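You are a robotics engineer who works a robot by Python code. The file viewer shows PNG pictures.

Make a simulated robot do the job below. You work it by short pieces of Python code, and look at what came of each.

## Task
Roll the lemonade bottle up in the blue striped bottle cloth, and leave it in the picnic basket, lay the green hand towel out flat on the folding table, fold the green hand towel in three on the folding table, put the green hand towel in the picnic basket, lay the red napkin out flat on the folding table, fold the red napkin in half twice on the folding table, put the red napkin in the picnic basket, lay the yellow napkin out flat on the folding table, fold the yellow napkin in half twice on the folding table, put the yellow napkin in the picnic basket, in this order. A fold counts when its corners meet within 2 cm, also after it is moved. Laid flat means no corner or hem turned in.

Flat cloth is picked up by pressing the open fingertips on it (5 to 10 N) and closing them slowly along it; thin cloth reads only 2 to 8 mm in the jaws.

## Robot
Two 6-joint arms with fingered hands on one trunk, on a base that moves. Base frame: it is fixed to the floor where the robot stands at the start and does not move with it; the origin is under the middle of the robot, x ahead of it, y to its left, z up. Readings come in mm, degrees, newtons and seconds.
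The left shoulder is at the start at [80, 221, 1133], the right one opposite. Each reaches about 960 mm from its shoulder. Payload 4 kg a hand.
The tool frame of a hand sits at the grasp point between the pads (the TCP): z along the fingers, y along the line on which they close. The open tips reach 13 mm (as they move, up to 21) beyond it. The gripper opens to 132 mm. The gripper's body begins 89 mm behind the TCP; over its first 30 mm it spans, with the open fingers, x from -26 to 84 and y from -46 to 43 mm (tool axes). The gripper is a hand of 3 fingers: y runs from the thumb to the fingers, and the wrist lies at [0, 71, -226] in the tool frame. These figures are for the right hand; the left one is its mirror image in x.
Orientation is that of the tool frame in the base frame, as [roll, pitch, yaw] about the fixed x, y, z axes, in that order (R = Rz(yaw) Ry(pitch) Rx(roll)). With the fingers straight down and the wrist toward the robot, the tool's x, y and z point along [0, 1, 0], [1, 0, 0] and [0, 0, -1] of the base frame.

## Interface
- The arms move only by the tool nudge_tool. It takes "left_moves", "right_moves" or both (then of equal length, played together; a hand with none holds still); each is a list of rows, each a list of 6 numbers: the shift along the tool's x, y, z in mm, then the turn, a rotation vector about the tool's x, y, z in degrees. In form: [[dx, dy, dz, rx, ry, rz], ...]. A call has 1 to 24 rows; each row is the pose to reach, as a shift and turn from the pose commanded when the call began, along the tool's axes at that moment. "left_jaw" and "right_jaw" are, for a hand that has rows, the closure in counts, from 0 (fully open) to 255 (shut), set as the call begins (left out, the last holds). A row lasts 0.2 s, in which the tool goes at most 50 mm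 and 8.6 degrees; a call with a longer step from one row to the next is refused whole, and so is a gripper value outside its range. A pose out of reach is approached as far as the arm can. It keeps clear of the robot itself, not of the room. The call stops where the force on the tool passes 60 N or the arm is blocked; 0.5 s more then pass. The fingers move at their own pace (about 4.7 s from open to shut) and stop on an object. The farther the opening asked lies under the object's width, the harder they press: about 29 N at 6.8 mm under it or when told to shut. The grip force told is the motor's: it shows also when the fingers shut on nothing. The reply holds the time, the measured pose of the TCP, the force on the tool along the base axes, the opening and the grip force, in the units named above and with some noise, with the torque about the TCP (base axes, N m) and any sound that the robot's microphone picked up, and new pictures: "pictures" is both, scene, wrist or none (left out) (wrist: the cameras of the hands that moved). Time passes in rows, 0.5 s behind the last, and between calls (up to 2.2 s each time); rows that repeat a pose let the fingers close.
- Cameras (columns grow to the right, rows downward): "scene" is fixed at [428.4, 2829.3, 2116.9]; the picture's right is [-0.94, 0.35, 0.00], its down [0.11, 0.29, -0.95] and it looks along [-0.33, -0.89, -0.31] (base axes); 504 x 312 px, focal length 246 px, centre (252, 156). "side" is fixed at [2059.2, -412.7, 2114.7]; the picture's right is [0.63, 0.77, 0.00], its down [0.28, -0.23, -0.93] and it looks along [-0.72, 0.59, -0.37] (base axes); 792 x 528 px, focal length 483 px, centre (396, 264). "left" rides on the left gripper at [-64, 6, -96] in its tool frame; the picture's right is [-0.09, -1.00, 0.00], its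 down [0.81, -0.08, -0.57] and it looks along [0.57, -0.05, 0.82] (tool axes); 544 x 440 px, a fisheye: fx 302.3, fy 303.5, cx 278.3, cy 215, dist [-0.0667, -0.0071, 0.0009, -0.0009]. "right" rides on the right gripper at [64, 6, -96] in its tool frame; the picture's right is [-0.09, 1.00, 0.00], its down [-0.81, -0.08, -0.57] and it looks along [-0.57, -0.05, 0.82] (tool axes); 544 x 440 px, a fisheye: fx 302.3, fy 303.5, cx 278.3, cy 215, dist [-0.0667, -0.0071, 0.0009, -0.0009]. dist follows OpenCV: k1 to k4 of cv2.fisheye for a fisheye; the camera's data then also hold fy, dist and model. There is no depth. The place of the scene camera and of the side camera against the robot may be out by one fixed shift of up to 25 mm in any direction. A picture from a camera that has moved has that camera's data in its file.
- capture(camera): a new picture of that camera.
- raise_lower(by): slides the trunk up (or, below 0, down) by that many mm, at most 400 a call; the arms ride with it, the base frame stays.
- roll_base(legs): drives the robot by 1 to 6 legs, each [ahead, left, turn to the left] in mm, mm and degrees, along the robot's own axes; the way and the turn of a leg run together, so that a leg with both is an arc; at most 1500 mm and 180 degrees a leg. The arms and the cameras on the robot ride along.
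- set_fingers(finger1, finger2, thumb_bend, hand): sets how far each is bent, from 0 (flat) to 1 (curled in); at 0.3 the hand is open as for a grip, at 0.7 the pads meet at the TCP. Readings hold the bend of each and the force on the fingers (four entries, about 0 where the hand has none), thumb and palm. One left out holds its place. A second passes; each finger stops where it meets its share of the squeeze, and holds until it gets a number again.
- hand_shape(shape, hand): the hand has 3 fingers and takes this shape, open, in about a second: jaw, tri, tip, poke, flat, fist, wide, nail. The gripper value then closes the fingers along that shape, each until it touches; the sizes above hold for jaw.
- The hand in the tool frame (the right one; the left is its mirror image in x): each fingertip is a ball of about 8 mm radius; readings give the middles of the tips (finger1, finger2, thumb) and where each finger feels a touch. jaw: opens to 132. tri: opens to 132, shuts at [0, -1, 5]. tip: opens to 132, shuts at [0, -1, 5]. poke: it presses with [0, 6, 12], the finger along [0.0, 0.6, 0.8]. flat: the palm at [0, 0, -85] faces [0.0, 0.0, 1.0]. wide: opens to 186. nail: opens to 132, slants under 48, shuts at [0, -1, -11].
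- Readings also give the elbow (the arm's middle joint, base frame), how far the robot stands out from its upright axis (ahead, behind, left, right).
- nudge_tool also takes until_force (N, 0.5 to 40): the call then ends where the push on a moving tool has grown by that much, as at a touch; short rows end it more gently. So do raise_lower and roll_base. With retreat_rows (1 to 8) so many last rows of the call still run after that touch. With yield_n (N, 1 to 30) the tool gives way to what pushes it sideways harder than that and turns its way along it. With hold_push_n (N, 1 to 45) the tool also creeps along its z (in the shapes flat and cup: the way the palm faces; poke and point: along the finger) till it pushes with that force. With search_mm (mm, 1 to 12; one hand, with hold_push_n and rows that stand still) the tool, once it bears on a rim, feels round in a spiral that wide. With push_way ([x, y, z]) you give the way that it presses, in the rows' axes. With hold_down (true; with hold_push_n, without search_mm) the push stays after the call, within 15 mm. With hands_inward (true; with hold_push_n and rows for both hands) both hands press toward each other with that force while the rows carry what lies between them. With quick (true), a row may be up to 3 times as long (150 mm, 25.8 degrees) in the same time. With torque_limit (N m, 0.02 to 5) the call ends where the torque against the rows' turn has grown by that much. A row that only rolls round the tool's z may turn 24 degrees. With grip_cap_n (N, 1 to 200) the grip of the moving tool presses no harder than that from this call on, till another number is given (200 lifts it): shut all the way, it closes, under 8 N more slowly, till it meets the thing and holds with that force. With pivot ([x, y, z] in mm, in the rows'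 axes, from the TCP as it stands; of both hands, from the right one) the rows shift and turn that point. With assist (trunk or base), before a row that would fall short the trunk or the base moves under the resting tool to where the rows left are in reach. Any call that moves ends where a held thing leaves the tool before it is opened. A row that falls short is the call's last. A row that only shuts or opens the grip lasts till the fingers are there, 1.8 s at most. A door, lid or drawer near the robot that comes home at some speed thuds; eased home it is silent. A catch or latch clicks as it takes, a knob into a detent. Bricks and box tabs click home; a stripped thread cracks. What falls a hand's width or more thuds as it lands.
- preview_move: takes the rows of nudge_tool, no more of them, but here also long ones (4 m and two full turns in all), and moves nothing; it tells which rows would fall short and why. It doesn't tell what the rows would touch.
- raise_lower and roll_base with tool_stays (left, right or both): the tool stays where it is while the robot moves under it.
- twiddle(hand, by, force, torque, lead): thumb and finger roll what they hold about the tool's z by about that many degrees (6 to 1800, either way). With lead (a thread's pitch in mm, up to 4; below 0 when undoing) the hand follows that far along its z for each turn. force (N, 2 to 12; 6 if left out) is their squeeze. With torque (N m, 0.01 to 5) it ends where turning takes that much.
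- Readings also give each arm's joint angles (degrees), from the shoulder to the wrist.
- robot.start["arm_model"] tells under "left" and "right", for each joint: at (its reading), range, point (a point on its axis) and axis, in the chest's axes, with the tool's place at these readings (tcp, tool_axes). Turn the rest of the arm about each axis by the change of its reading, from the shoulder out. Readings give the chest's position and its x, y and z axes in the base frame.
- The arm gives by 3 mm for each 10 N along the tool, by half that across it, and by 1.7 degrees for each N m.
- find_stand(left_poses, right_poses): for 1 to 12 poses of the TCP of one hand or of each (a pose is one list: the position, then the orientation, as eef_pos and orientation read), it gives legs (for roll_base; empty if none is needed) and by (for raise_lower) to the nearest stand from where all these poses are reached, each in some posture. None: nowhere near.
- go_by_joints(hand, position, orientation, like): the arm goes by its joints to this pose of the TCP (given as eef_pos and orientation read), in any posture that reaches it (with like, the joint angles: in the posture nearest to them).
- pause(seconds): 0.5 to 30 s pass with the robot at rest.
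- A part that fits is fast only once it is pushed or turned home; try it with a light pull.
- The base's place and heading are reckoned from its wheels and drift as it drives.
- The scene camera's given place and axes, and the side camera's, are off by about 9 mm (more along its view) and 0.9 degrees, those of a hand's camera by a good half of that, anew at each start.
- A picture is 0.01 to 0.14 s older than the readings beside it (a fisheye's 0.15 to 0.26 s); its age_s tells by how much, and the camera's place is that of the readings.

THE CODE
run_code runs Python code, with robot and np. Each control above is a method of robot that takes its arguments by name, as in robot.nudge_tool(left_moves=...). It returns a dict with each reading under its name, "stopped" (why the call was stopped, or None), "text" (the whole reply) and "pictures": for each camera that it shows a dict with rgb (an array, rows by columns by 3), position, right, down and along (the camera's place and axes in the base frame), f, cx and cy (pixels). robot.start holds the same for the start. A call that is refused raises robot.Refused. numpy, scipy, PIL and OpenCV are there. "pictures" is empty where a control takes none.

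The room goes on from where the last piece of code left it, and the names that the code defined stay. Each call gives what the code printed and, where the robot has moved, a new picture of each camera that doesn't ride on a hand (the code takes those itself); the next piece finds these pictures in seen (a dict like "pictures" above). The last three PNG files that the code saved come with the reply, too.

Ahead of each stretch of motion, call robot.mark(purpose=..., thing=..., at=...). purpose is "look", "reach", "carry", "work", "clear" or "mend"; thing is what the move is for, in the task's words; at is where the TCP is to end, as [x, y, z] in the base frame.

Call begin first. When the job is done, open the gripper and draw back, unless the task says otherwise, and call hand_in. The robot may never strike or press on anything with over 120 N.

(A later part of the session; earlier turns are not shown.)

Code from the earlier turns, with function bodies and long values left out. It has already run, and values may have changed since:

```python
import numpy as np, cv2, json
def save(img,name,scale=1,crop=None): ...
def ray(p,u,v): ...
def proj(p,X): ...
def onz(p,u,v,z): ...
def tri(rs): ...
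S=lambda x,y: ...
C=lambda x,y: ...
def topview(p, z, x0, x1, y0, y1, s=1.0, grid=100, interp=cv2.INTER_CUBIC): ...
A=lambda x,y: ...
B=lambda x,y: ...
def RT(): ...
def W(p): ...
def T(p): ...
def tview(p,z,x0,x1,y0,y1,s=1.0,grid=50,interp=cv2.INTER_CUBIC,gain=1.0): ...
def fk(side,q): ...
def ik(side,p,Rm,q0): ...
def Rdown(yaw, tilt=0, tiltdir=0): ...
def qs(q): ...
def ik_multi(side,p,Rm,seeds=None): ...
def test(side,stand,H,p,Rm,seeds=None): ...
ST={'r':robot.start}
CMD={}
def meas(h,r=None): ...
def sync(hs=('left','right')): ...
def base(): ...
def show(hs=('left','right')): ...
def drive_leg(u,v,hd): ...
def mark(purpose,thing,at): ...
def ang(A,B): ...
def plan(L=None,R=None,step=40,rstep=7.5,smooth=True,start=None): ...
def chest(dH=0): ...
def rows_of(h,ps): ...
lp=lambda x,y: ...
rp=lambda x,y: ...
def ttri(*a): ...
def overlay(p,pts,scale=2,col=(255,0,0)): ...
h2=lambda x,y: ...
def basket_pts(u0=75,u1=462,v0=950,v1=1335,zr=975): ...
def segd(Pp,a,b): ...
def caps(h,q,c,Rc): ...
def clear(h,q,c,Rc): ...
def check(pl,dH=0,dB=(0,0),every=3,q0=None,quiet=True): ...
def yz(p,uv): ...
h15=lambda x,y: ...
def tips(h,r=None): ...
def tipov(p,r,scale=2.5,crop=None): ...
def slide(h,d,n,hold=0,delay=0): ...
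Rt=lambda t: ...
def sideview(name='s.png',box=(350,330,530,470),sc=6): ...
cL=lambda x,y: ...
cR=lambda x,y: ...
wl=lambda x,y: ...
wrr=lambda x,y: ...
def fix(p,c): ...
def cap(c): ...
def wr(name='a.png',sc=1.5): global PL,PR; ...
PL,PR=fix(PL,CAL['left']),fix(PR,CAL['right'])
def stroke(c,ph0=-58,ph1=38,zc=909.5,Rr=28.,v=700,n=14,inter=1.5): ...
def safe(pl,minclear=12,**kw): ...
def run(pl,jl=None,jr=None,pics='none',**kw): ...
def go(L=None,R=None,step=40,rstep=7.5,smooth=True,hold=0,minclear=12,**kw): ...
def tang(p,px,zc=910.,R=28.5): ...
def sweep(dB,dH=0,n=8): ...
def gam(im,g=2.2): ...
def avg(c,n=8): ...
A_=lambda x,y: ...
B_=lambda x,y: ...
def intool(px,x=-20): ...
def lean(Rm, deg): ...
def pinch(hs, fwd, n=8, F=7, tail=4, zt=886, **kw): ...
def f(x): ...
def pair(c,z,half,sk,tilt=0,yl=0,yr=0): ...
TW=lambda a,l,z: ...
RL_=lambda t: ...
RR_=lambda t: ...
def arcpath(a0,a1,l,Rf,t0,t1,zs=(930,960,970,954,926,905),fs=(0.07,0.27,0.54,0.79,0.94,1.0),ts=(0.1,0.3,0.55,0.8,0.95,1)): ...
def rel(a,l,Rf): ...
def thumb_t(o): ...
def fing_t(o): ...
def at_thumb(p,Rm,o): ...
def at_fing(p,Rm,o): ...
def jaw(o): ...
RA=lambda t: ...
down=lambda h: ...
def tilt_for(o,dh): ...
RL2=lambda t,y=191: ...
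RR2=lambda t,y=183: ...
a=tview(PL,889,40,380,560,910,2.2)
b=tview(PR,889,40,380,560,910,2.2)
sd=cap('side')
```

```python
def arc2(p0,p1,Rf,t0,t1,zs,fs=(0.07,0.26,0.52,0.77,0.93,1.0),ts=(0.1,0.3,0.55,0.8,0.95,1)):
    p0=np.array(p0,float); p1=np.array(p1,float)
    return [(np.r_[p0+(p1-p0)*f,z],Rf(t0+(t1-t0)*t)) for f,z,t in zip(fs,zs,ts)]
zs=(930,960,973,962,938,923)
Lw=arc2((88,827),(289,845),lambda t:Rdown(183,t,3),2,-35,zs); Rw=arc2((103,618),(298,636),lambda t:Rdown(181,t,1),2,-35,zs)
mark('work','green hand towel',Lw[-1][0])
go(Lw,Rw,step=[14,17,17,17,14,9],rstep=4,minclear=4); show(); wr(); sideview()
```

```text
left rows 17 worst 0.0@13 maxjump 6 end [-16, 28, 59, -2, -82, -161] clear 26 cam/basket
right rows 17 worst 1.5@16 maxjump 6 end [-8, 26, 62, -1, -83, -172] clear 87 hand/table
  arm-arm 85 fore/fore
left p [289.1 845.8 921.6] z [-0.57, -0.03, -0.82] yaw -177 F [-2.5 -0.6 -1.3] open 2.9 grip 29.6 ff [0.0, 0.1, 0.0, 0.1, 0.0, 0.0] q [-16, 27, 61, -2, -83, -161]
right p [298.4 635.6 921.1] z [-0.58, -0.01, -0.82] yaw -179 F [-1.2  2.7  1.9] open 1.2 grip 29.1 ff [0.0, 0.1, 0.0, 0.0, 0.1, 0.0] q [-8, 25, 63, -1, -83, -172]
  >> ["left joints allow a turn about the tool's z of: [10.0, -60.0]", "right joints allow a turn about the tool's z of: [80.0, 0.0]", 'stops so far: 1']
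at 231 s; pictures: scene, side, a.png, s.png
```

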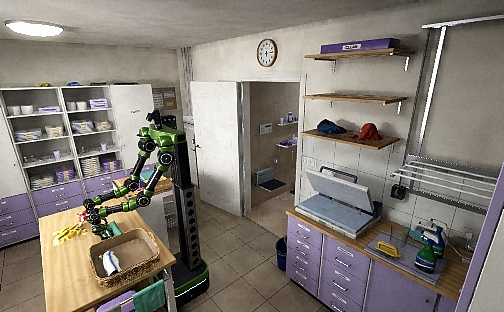

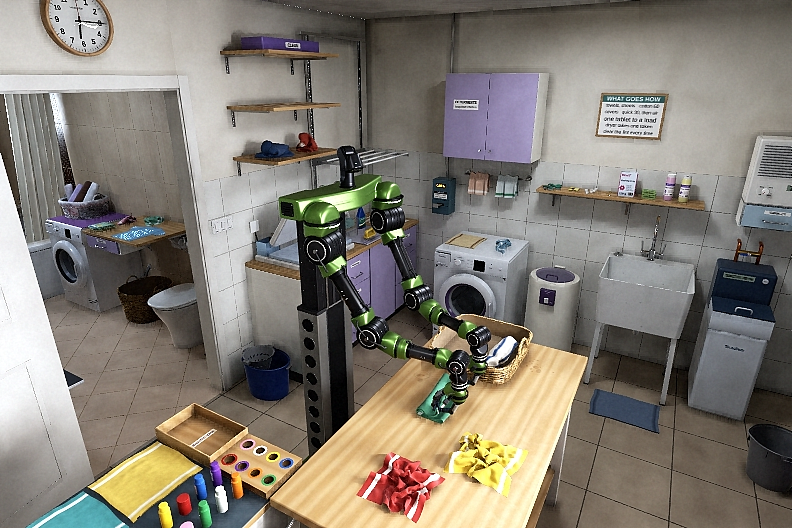

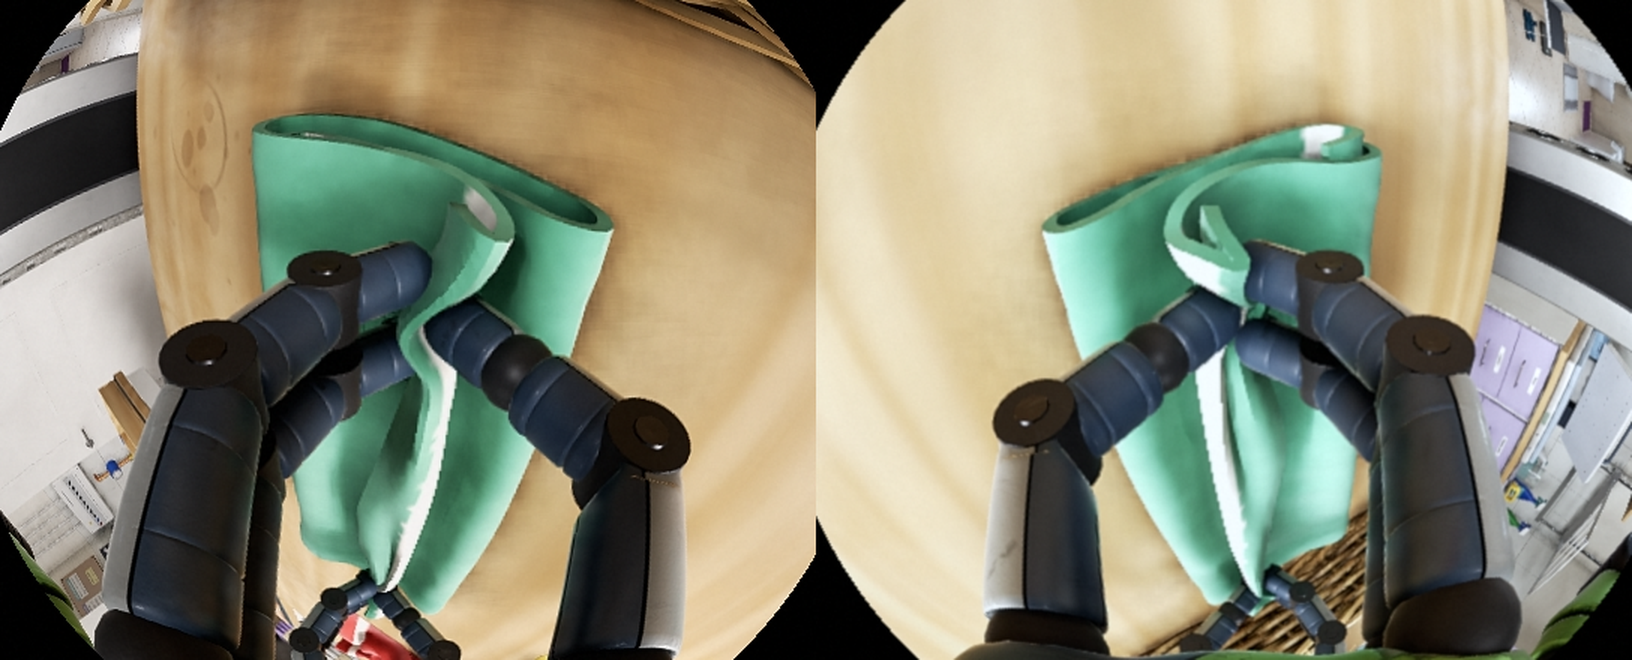

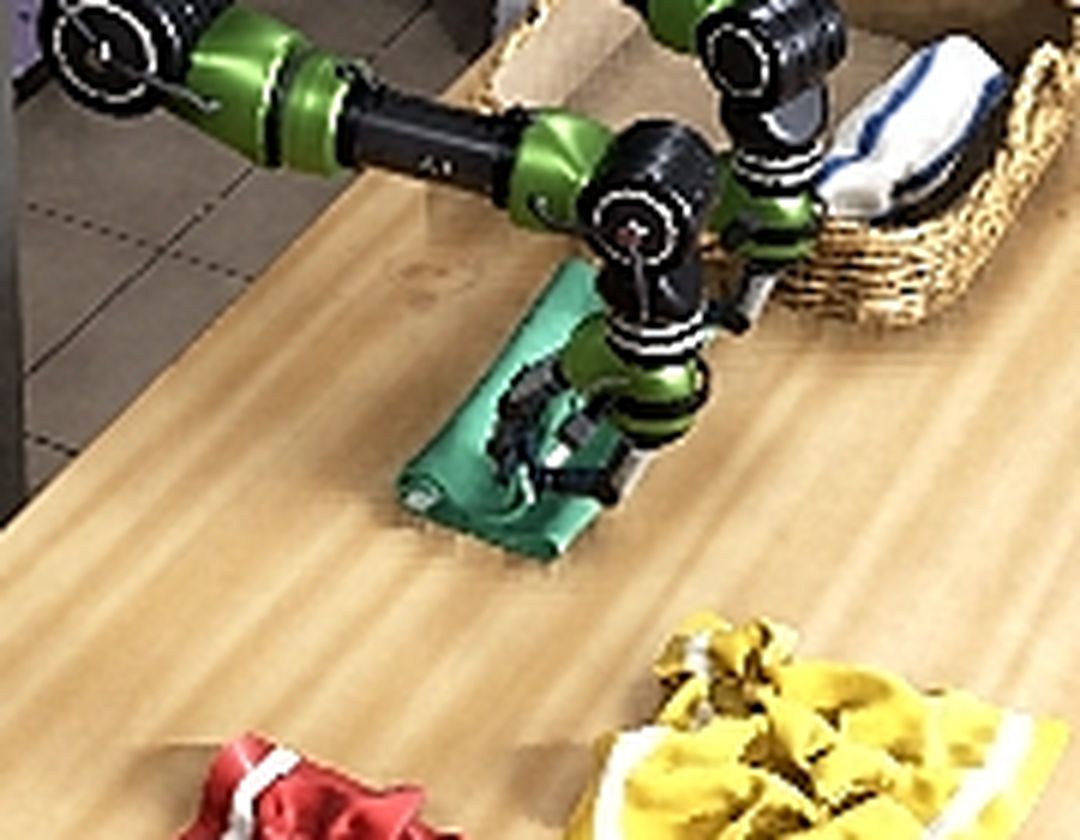

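```python
import inspect
show(['left','right'])
wr('a.png')
```

```text
left p [289.1 845.8 921.6] z [-0.57, -0.03, -0.82] yaw -177 F [-2.5 -0.6 -1.3] open 2.9 grip 29.6 ff [0.0, 0.1, 0.0, 0.1, 0.0, 0.0] q [-16, 27, 61, -2, -83, -161]
right p [298.4 635.6 921.1] z [-0.58, -0.01, -0.82] yaw -179 F [-1.2  2.7  1.9] open 1.2 grip 29.1 ff [0.0, 0.1, 0.0, 0.0, 0.1, 0.0] q [-8, 25, 63, -1, -83, -172]
  >> ["left joints allow a turn about the tool's z of: [10.0, -60.0]", "right joints allow a turn about the tool's z of: [80.0, 0.0]", 'stops so far: 1']
at 231 s; pictures: a.png
```

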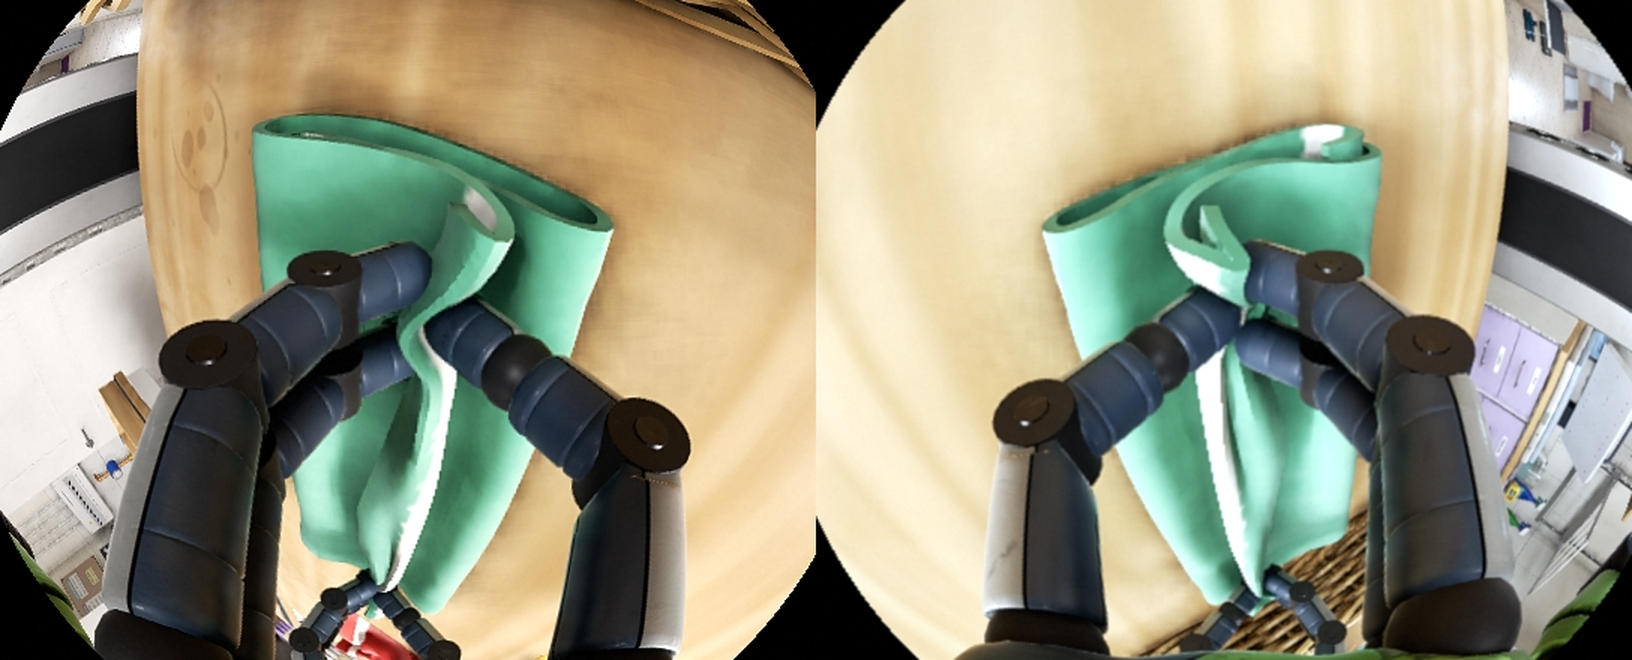

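```python
print(ST['r']['text'])
mark('clear','green hand towel',CMD['left'][0])
ST['r']=robot.set_fingers(finger1=0.42,finger2=0.42,hand='left')
mark('clear','green hand towel',CMD['right'][0])
ST['r']=robot.set_fingers(finger1=0.42,finger2=0.42,hand='right')
show(); print(np.round(tips('left')),np.round(tips('right')))
wr('a.png')
```

```text
clock: 231.3
left_eef_pos: [888.0, 901.4, 921.6]
left_orientation: [144.9, 0.0, -66.2]
left_contact_force: [-2.1, -1.4, -1.3]
left_moment: [-0.05, -0.34, 0.15]
left_opening: 2.9
left_gripper_force: 29.6
left_shape: jaw
left_bend: [0.72, 0.72, 0.66]
left_finger forces: [0.0, 0.1, 0.0, 0.1, 0.0, 0.0]
left_fingertips: [[-11.9, 4.4, 5.8], [11.3, 2.7, 5.3], [-0.2, -12.6, 1.7]]
left_joint angles: [-16.2, 26.7, 0.0, 60.8, -1.7, -82.6, -160.9]
left_elbow: [611.0, 901.0, 1202.0]
right_eef_pos: [970.7, 707.9, 921.1]
right_orientation: [144.8, -0.2, -68.2]
right_contact_force: [-2.1, 2.1, 1.9]
right_moment: [-0.1, -0.37, 0.14]
right_opening: 1.2
right_gripper_force: 29.1
right_shape: jaw
right_bend: [0.7, 0.71, 0.73]
right_finger forces: [0.0, 0.1, 0.0, 0.0, 0.1, 0.0]
right_fingertips: [[12.0, 8.7, 6.6], [-11.4, 6.4, 4.5], [-0.1, -7.5, 1.9]]
right_joint angles: [-8.4, 25.3, 0.0, 63.0, -0.8, -83.3, -172.4]
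right_elbow: [737.0, 567.0, 1197.0]
left joints allow a turn about the tool's z of: [10.0, -60.0]
right joints allow a turn about the tool's z of: [80.0, 0.0]
trunk travel left (down, up): [-772.0, 68.0]
robot x, y, heading: [415.4, 650.3, 20.8]
stands out: [660.0, 290.0, 310.0, 300.0]
chest position: [418.5, 650.7, 1519.6]
chest axes: [[0.9336, 0.3583, -0.0031], [-0.3583, 0.9336, 0.0002], [0.0029, 0.0009, 1.0]]
stops so far: 1
left p [289.  846.  921.6] z [-0.57, -0.03, -0.82] yaw -177 F [-2.6  0.7 -1. ] open 31.2 grip 0.0 ff [0.1, 0.0, 0.0, 0.1, 0.1, 0.0] q [-16, 27, 61, -2, -83, -161]
right p [298.4 635.3 921. ] z [-0.58, -0.01, -0.82] yaw -179 F [-1.3  1.3  2.2] open 25.8 grip 0.2 ff [0.1, 0.0, 0.0, 0.0, 0.0, 0.0] q [-8, 25, 63, -1, -83, -172]
  >> ['stops so far: 1']
[[241. 855. 949.]
 [242. 832. 948.]
 [285. 846. 936.]] [[252. 622. 947.]
 [251. 646. 948.]
 [289. 635. 940.]]
at 234 s; pictures: scene, side, a.png
```

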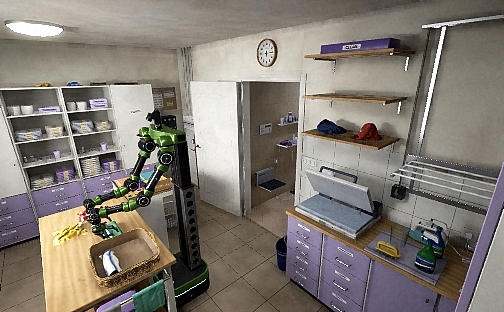

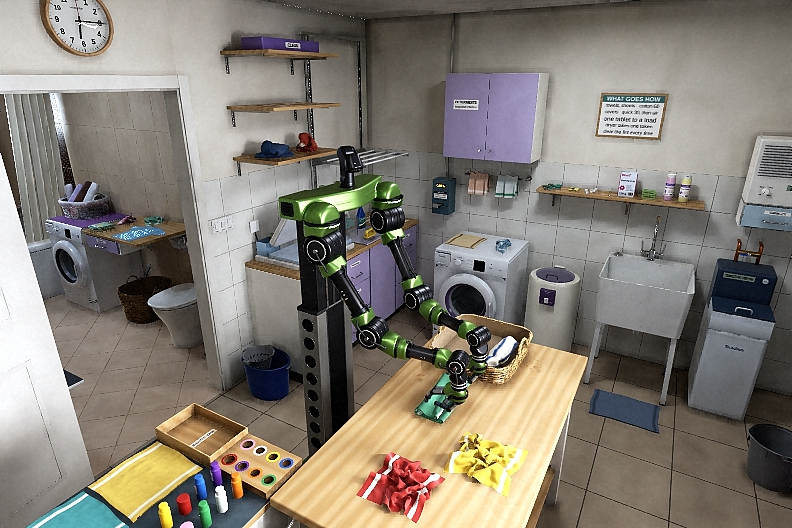

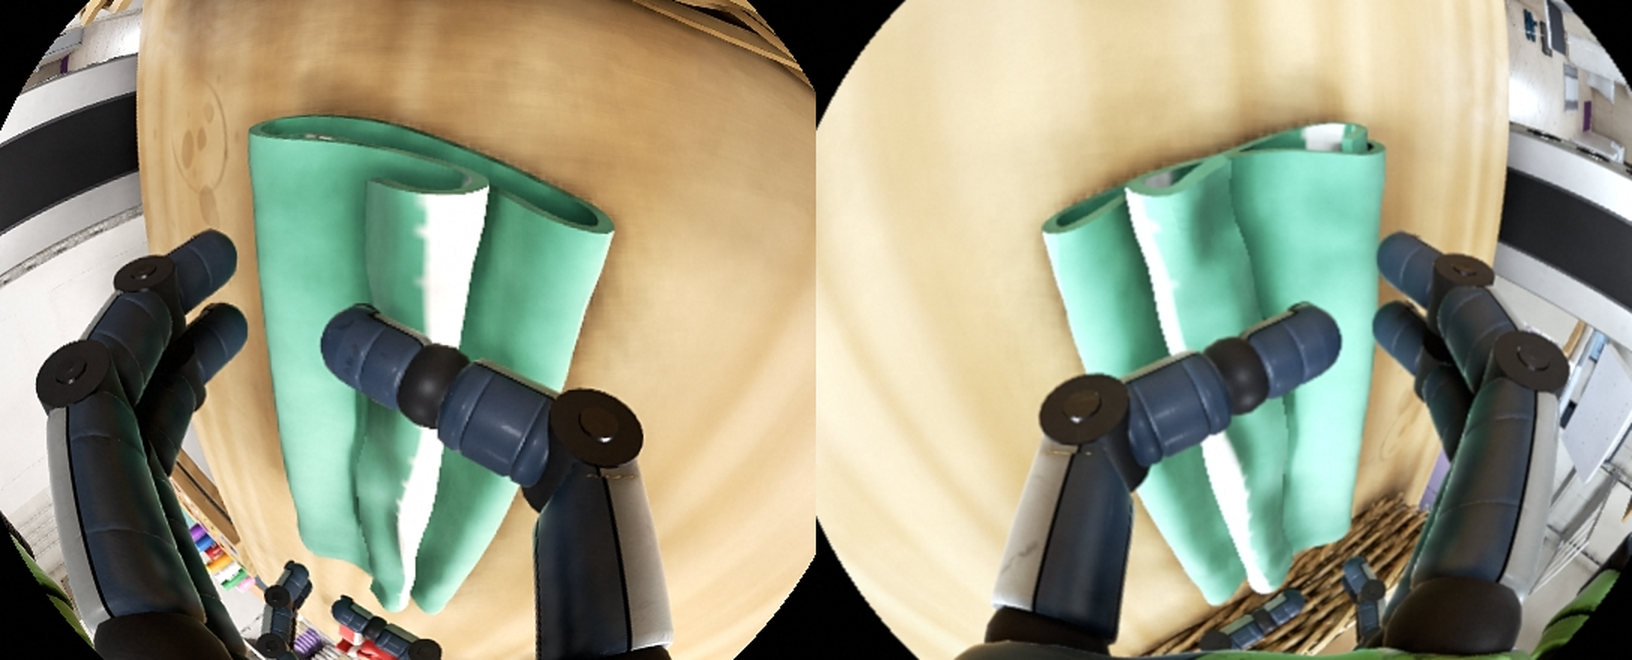

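```python
import linecache
ks=[k for k in linecache.cache if k.startswith('<') or 'piece' in k or 'code' in k]
print(ks[-15:])
print(wr.__code__.co_filename)
im=np.hstack([tview(PL,900,150,370,580,910,2.2),tview(PR,900,150,370,580,910,2.2)]); save(im,'b.png')
for nm,P,pts in (('L',wl,[(367,180),(488,185),(249,128),(612,230),(358,480),(435,480)]),('R',wrr,[(1225,160),(1125,190),(1385,150),(1044,228),(1283,480),(1205,480)])):
    for q in pts:
        a=P(*q); print(nm,q,[np.round(T(onz(a[0],*a[1],z))[:2]).tolist() for z in (893,900,910)])
```

```text
['code62', 'code63', 'code64', 'code65', 'code66', 'code67', 'code68', 'code69', 'code70', 'code71', 'code72', 'code73', 'code74', 'code75', 'code76']
code30
Traceback (most recent call last):
  File "code76", line 8, in <module>
    a=P(*q); print(nm,q,[np.round(T(onz(a[0],*a[1],z))[:2]).tolist() for z in (893,900,910)])
                                    ~~~^^^^^^^^^^^^^^
TypeError: Value after * must be an iterable, not float
at 234 s; pictures: b.png
```

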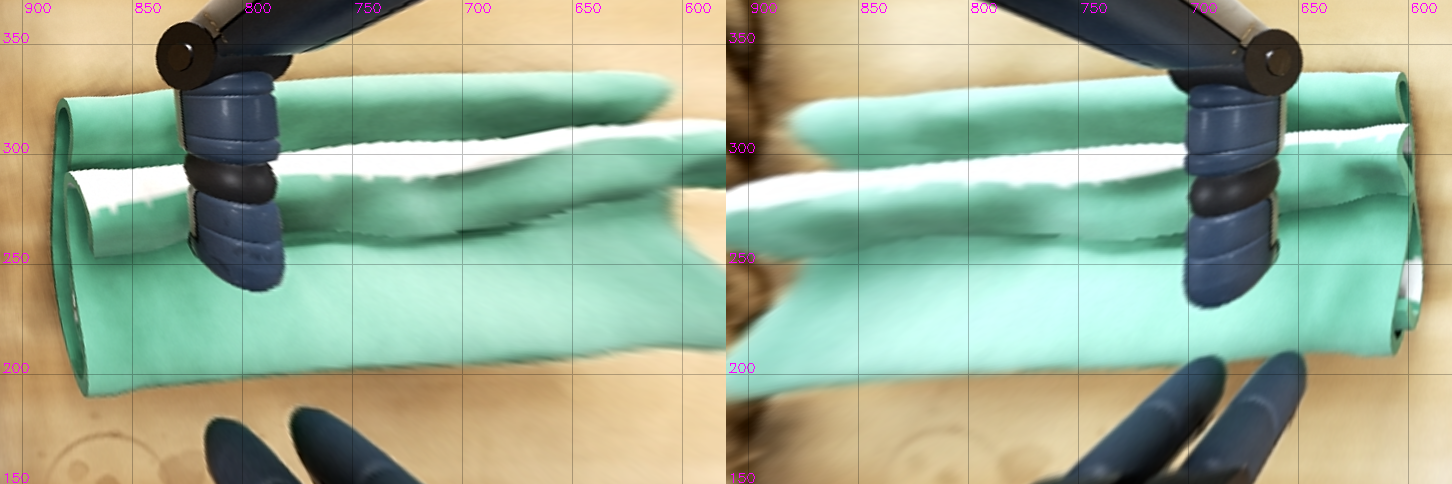

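```python
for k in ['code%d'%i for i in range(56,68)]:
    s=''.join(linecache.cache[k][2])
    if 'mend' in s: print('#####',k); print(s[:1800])
print(wl,wl(1,2))
```

```text
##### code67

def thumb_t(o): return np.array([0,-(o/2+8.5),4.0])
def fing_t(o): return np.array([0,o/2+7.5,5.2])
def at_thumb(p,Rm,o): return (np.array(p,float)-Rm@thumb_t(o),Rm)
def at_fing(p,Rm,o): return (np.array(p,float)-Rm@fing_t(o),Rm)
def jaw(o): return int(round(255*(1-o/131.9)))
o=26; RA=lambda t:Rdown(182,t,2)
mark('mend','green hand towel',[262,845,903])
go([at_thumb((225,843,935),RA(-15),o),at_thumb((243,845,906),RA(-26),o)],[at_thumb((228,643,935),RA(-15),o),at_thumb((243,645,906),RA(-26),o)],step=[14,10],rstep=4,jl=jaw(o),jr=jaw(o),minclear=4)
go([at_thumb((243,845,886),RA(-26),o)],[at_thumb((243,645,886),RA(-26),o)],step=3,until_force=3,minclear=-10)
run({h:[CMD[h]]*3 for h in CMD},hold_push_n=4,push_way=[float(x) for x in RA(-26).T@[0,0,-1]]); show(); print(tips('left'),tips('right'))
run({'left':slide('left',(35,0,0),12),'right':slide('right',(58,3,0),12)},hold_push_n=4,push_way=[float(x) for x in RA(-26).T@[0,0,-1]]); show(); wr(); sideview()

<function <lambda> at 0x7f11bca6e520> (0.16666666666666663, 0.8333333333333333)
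at 234 s; pictures: none, as the robot has not moved
```

```python
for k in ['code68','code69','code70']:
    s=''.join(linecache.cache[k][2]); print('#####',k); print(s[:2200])
for nm,P,f,pts in (('L',PL,wl,[(367,180),(488,185),(249,128),(612,230),(358,480),(435,480)]),('R',PR,wrr,[(1225,160),(1125,190),(1385,150),(1044,228),(1283,480),(1205,480)])):
    for q in pts:
        print(nm,q,[np.round(T(onz(P,*f(*q),z))[:2]).tolist() for z in (893,900,910)])
save(np.hstack([gam(avg('left'),1.0)[50:200,140:430],gam(avg('right'),1.0)[50:200,120:410]]),'b.png',3)
```

```text
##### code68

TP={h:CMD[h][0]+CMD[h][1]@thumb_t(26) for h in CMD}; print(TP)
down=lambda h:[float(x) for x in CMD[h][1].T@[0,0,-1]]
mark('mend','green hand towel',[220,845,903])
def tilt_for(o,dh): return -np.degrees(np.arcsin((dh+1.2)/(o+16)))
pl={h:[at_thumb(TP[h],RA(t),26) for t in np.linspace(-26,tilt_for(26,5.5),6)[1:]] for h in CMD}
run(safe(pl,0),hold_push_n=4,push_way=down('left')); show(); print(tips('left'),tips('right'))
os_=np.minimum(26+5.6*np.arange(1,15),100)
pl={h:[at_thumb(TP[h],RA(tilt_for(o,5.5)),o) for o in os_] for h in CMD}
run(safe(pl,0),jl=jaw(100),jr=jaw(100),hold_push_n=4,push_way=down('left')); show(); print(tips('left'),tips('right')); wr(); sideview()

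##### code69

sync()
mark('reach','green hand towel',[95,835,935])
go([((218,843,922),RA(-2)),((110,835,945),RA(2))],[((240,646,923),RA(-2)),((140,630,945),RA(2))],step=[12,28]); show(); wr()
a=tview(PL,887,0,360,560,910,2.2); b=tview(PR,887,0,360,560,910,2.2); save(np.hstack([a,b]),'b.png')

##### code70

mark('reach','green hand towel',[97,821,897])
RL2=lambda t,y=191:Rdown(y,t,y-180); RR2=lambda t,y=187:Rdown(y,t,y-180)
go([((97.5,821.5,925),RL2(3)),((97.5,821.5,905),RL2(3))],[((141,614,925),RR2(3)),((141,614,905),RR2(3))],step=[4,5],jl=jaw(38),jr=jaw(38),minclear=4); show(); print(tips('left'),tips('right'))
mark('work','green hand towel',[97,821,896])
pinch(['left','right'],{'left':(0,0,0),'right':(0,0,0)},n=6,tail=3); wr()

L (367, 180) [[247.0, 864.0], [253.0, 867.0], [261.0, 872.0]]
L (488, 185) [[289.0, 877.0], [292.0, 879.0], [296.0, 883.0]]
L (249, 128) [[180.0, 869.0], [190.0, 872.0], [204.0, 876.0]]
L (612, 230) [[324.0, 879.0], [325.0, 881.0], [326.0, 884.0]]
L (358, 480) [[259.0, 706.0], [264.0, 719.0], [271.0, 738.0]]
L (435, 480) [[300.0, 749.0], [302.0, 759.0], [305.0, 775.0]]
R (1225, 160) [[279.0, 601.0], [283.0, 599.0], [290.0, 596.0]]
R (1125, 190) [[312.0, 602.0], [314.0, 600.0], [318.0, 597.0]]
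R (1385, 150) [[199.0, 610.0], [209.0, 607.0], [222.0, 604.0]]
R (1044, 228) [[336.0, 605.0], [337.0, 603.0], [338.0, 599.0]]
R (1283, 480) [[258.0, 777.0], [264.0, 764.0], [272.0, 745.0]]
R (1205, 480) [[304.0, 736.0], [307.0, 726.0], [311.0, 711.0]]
at 234 s; pictures: b.png
```

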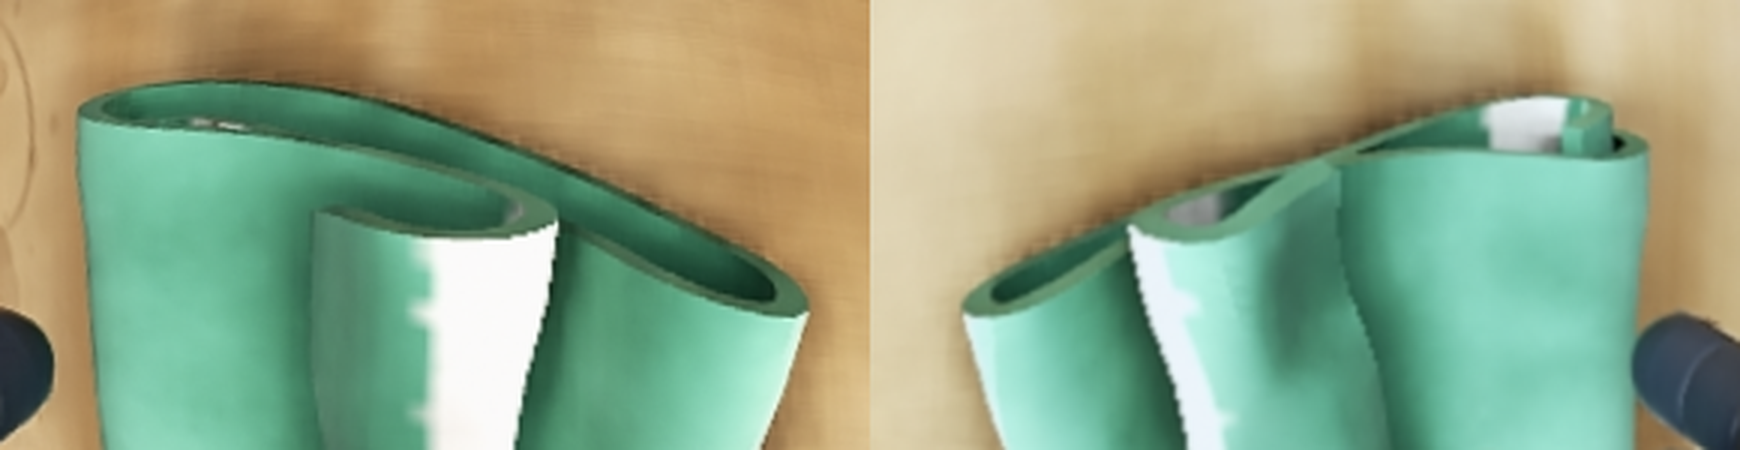

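```python
PL0,PR0=PL,PR
sync()
RB=lambda t,y=183:Rdown(y,t,y-180)
mark('mend','green hand towel',[272,838,935])
go([((282,842,935),RB(-18)),((272,838,940),RB(-2))],[((292,642,935),RB(-18,182)),((284,648,940),RB(-2,182))],step=[10,10],rstep=5,jl=jaw(66),jr=jaw(66),hold=1); show(); print(tips('left'),tips('right'))
wr()
save(np.hstack([gam(avg('left'),1.0)[60:230,140:430],gam(avg('right'),1.0)[60:230,120:410]]),'b.png',3)
```

```text
left rows 8 worst 0.0@6 maxjump 7 end [-24, 4, 96, -18, -66, -151] clear 33 cam/basket
right rows 8 worst 0.8@0 maxjump 7 end [-13, 2, 99, -8, -63, -168] clear 95 hand/table
  arm-arm 69 fore/fore
left p [271.8 838.2 940.3] z [-0.04, -0.0, -1.0] yaw -177 F [ 0.  -0.2  0.1] open 66.6 grip 0.0 ff [0.0, 0.1, 0.1, 0.0, 0.1, 0.1] q [-24, 4, 96, -18, -66, -151]
right p [283.9 648.6 940.1] z [-0.03, 0.0, -1.0] yaw -178 F [ 0.1 -0.6 -0.4] open 65.6 grip 0.1 ff [0.0, 0.0, 0.0, 0.0, 0.0, 0.0] q [-13, 1, 99, -8, -63, -167]
  >> ["left joints allow a turn about the tool's z of: [10.0, -90.0]", "right joints allow a turn about the tool's z of: [100.0, 0.0]", 'stops so far: 1']
[[228.9 848.1 937.2]
 [230.8 824.4 935.7]
 [314.3 840.5 934.9]] [[242.7 635.1 936.3]
 [241.5 658.8 936.3]
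 [325.8 649.9 934.8]]
at 236 s; pictures: scene, side, a.png, b.png
```

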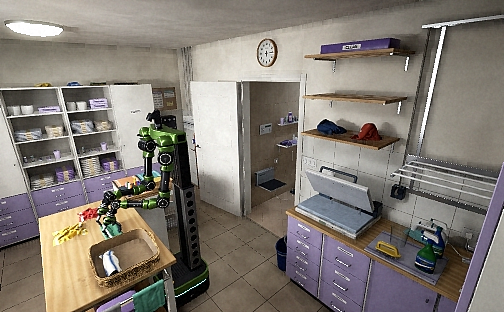

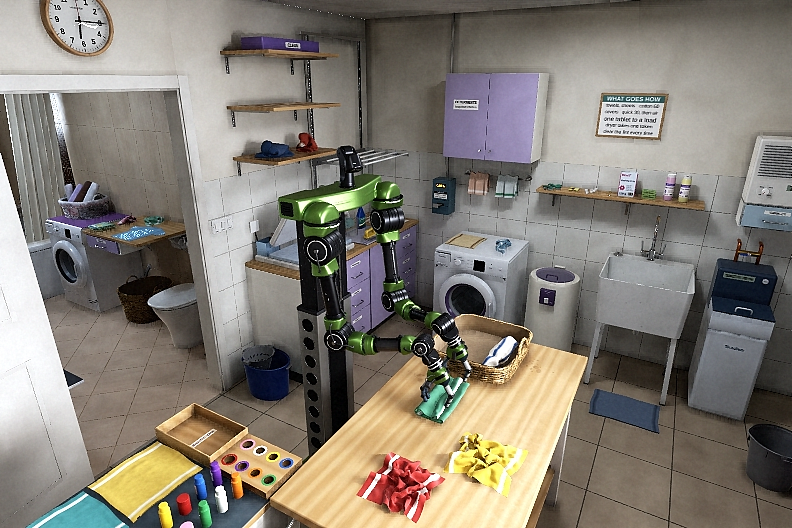

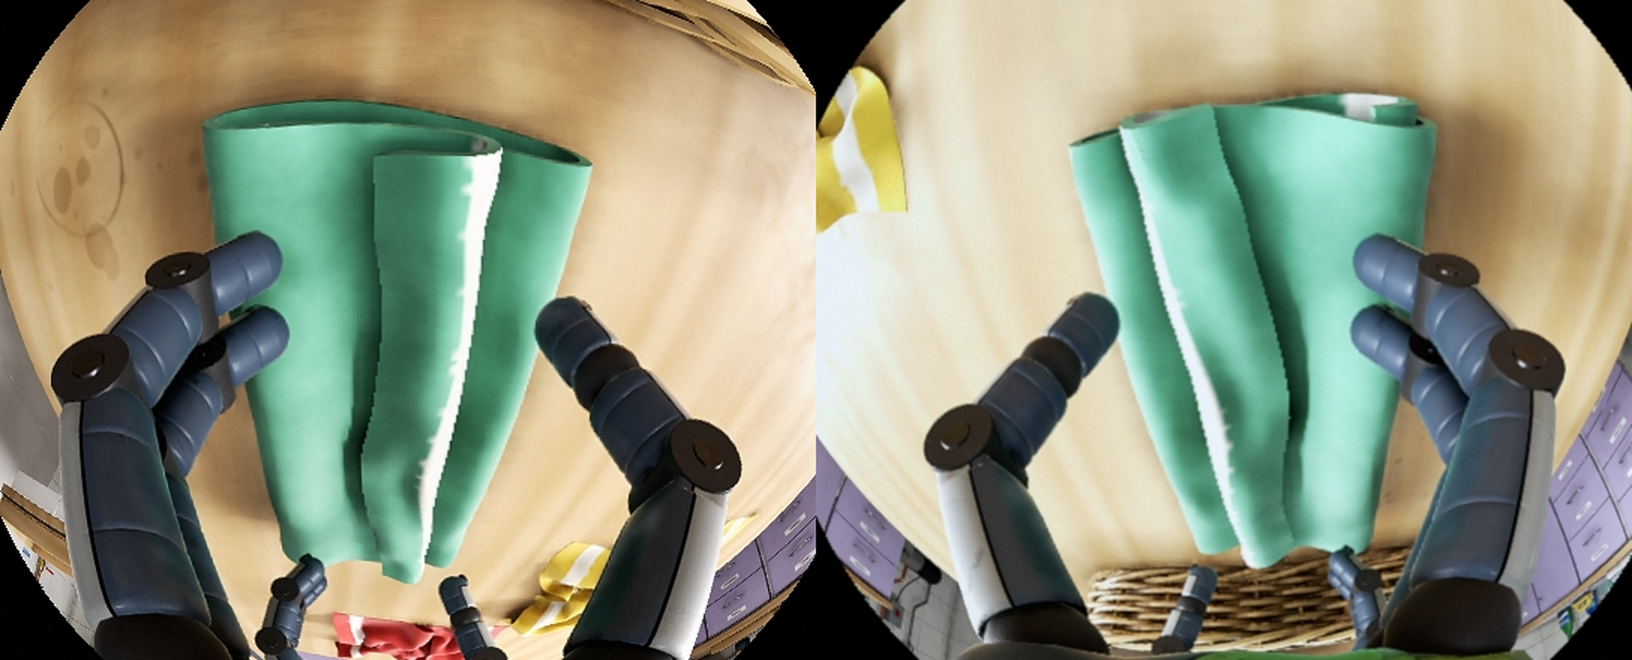

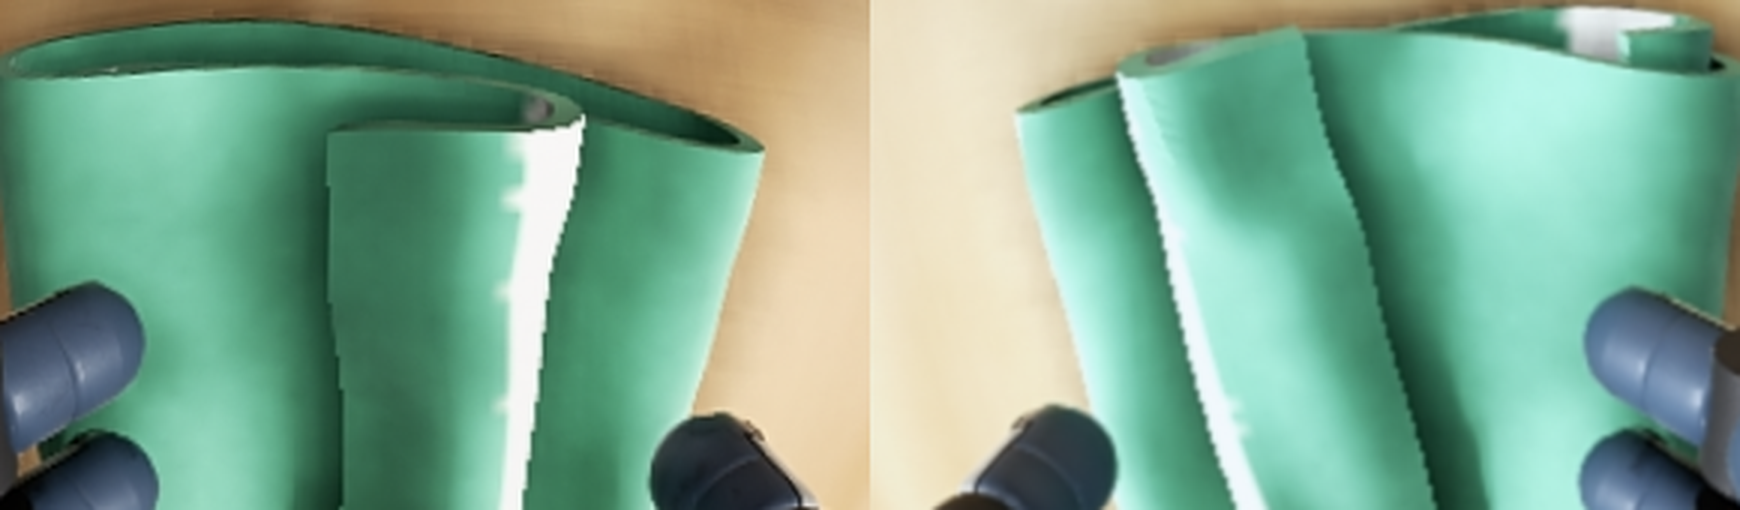

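```python
cl=lambda x,y,x0,y0,off=0:((x-off+0.5)/3-0.5+x0,(y+0.5)/3-0.5+y0)
for nm,a,b in [('tail',(312,210),(328,133)),('near',(77,115),(-2,68)),('far',(808,310),(765,150)),('hemapex',(558,215),(585,115)),('stripe',(425,240),(515,134))]:
    print('L',nm,ttri((PL0,cl(*a,140,50)),(PL,cl(*b,140,60))))
for nm,a,b in [('tail',(1340,170),(1303,28)),('near',(1649,145),(1744,70)),('far',(963,310),(1016,112)),('hemapex',(1128,225),(1117,73)),('innercorner',(1565,127),(1620,32)),('innerstripe',(1482,112),(1558,10)),('innerapex',(1612,115),(1712,28))]:
    print('R',nm,ttri((PR0,cl(*a,120,50,870)),(PR,cl(*b,120,60,870))))
im=np.hstack([tview(PL,898,170,370,580,910,2.4),tview(PR,898,170,370,580,910,2.4)]); save(im,'b.png')
```

```text
L tail (array([253.4, 867.6, 900.8]), array([0., 0.]))
L near (array([200.7, 874.6, 907.7]), array([1., 1.]))
L far (array([324.8, 878.1, 890.1]), array([0.2, 0.2]))
L hemapex (array([291.3, 878.1, 897.9]), array([0.9, 0.9]))
L stripe (array([280.1, 874.5, 911.1]), array([0.3, 0.3]))
R tail (array([285.6, 597.5, 906.8]), array([0.3, 0.3]))
R near (array([216. , 603.7, 905.7]), array([0.6, 0.6]))
R far (array([336.2, 606.8, 890.8]), array([0.6, 0.6]))
R hemapex (array([314.6, 600.5, 901.3]), array([1.3, 1.3]))
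R innercorner (array([237. , 598.9, 903.1]), array([0.1, 0.1]))
R innerstripe (array([243.6, 597.5, 889.5]), array([0.3, 0.3]))
R innerapex (array([219.5, 598.3, 899.5]), array([1., 1.]))
at 236 s; pictures: b.png
```

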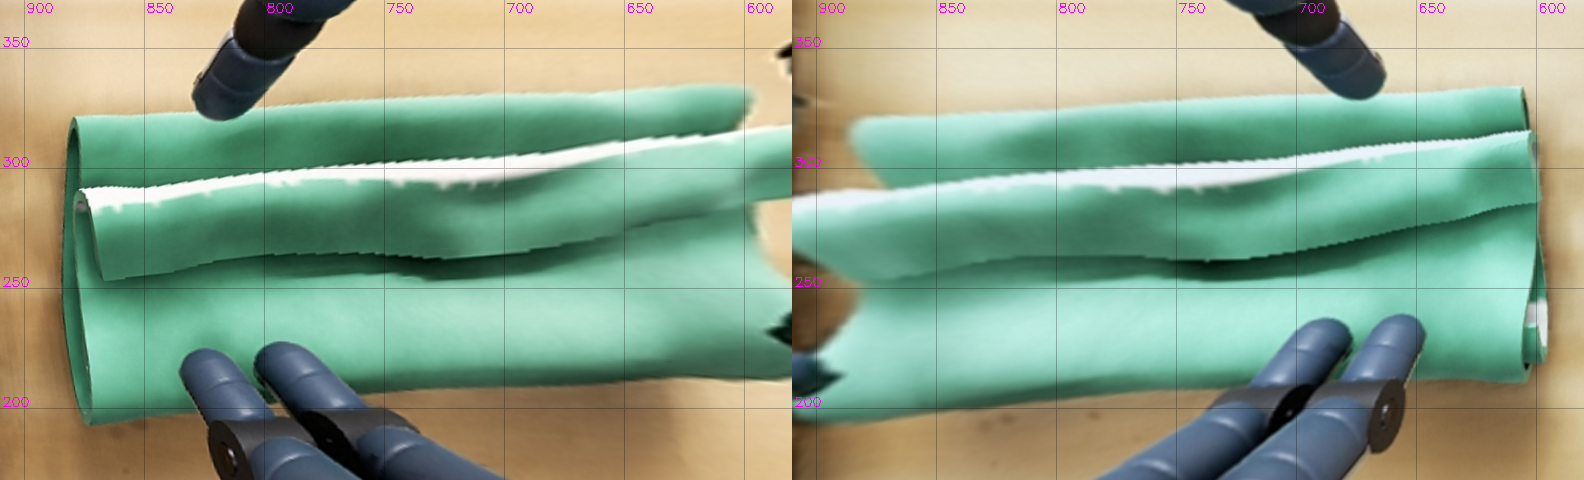

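```python
o=66; t=tilt_for(o,3.3); RLb=RB(t,183); RRb=RB(t,182)
mark('mend','green hand towel',[272,838,903])
go([at_thumb((313,840,912),RLb,o)],[at_thumb((323,650,912),RRb,o)],step=9,minclear=0)
go([at_thumb((313,840,888),RLb,o)],[at_thumb((323,650,888),RRb,o)],step=3,until_force=3,minclear=-12)
run({h:[CMD[h]]*3 for h in CMD},hold_push_n=4); show(); print(tips('left'),tips('right'))
run({h:[CMD[h]]*4 for h in CMD},hold_push_n=4,jl=jaw(86),jr=jaw(86)); show(); print(tips('left'),tips('right'))
wr()
im=np.hstack([tview(PL,895,160,370,580,910,2.4),tview(PR,895,160,370,580,910,2.4)]); save(im,'b.png')
```

```text
left rows 3 worst 0.0@1 maxjump 2 end [-24, 5, 92, -17, -63, -150] clear 41 cam/basket
right rows 3 worst 0.0@0 maxjump 2 end [-13, 2, 95, -8, -60, -167] clear 103 hand/table
  arm-arm 69 fore/fore
left rows 8 worst 0.0@5 maxjump 1 end [-24, 5, 87, -18, -59, -149] clear 24 cam/basket
right rows 8 worst 0.0@4 maxjump 1 end [-13, 2, 90, -8, -56, -167] clear 79 hand/table
  arm-arm 69 fore/fore
left p [271.5 837.9 901.5] z [-0.05, -0.0, -1.0] yaw -177 F [-0.9 -0.6  2.3] open 66.2 grip 0.1 ff [0.0, 0.0, 0.0, 0.1, 0.1, 0.0] q [-24, 4, 89, -18, -61, -149]
right p [281.9 648.8 902.4] z [-0.06, -0.0, -1.0] yaw -178 F [-1.5  0.1  3.2] open 66.6 grip 0.1 ff [0.0, 0.0, 0.1, 0.0, 0.0, 0.0] q [-13, 2, 92, -8, -58, -166]
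  >> ["left joints allow a turn about the tool's z of: [10.0, -100.0]", "right joints allow a turn about the tool's z of: [110.0, 0.0]", 'stops so far: 1']
[[229.8 847.9 898.9]
 [230.7 823.8 898.1]
 [313.9 840.2 895.5]] [[240.6 635.4 899.7]
 [239.9 659.8 898.6]
 [323.6 650.1 896. ]]
left p [270.4 837.2 899.2] z [-0.06, -0.0, -1.0] yaw -177 F [-2.  -0.7  4.8] open 54.5 grip 0.5 ff [0.1, 0.0, 0.0, 0.0, 0.0, 0.0] q [-24, 5, 88, -18, -61, -149]
right p [281.  648.8 898.9] z [-0.06, -0.0, -1.0] yaw -178 F [-1.9 -0.2  3.7] open 73.4 grip 1.2 ff [0.0, 0.1, 0.0, 0.0, 0.0, 0.0] q [-13, 2, 91, -8, -58, -166]
  >> ["left joints allow a turn about the tool's z of: [10.0, -100.0]", "right joints allow a turn about the tool's z of: [110.0, 0.0]", 'stops so far: 1']
[[232.5 847.4 896.6]
 [234.2 823.4 896.4]
 [305.1 839.  893.2]] [[233.5 636.2 896.9]
 [232.3 659.2 897. ]
 [324.5 649.9 892. ]]
at 243 s; pictures: scene, side, a.png, b.png
```

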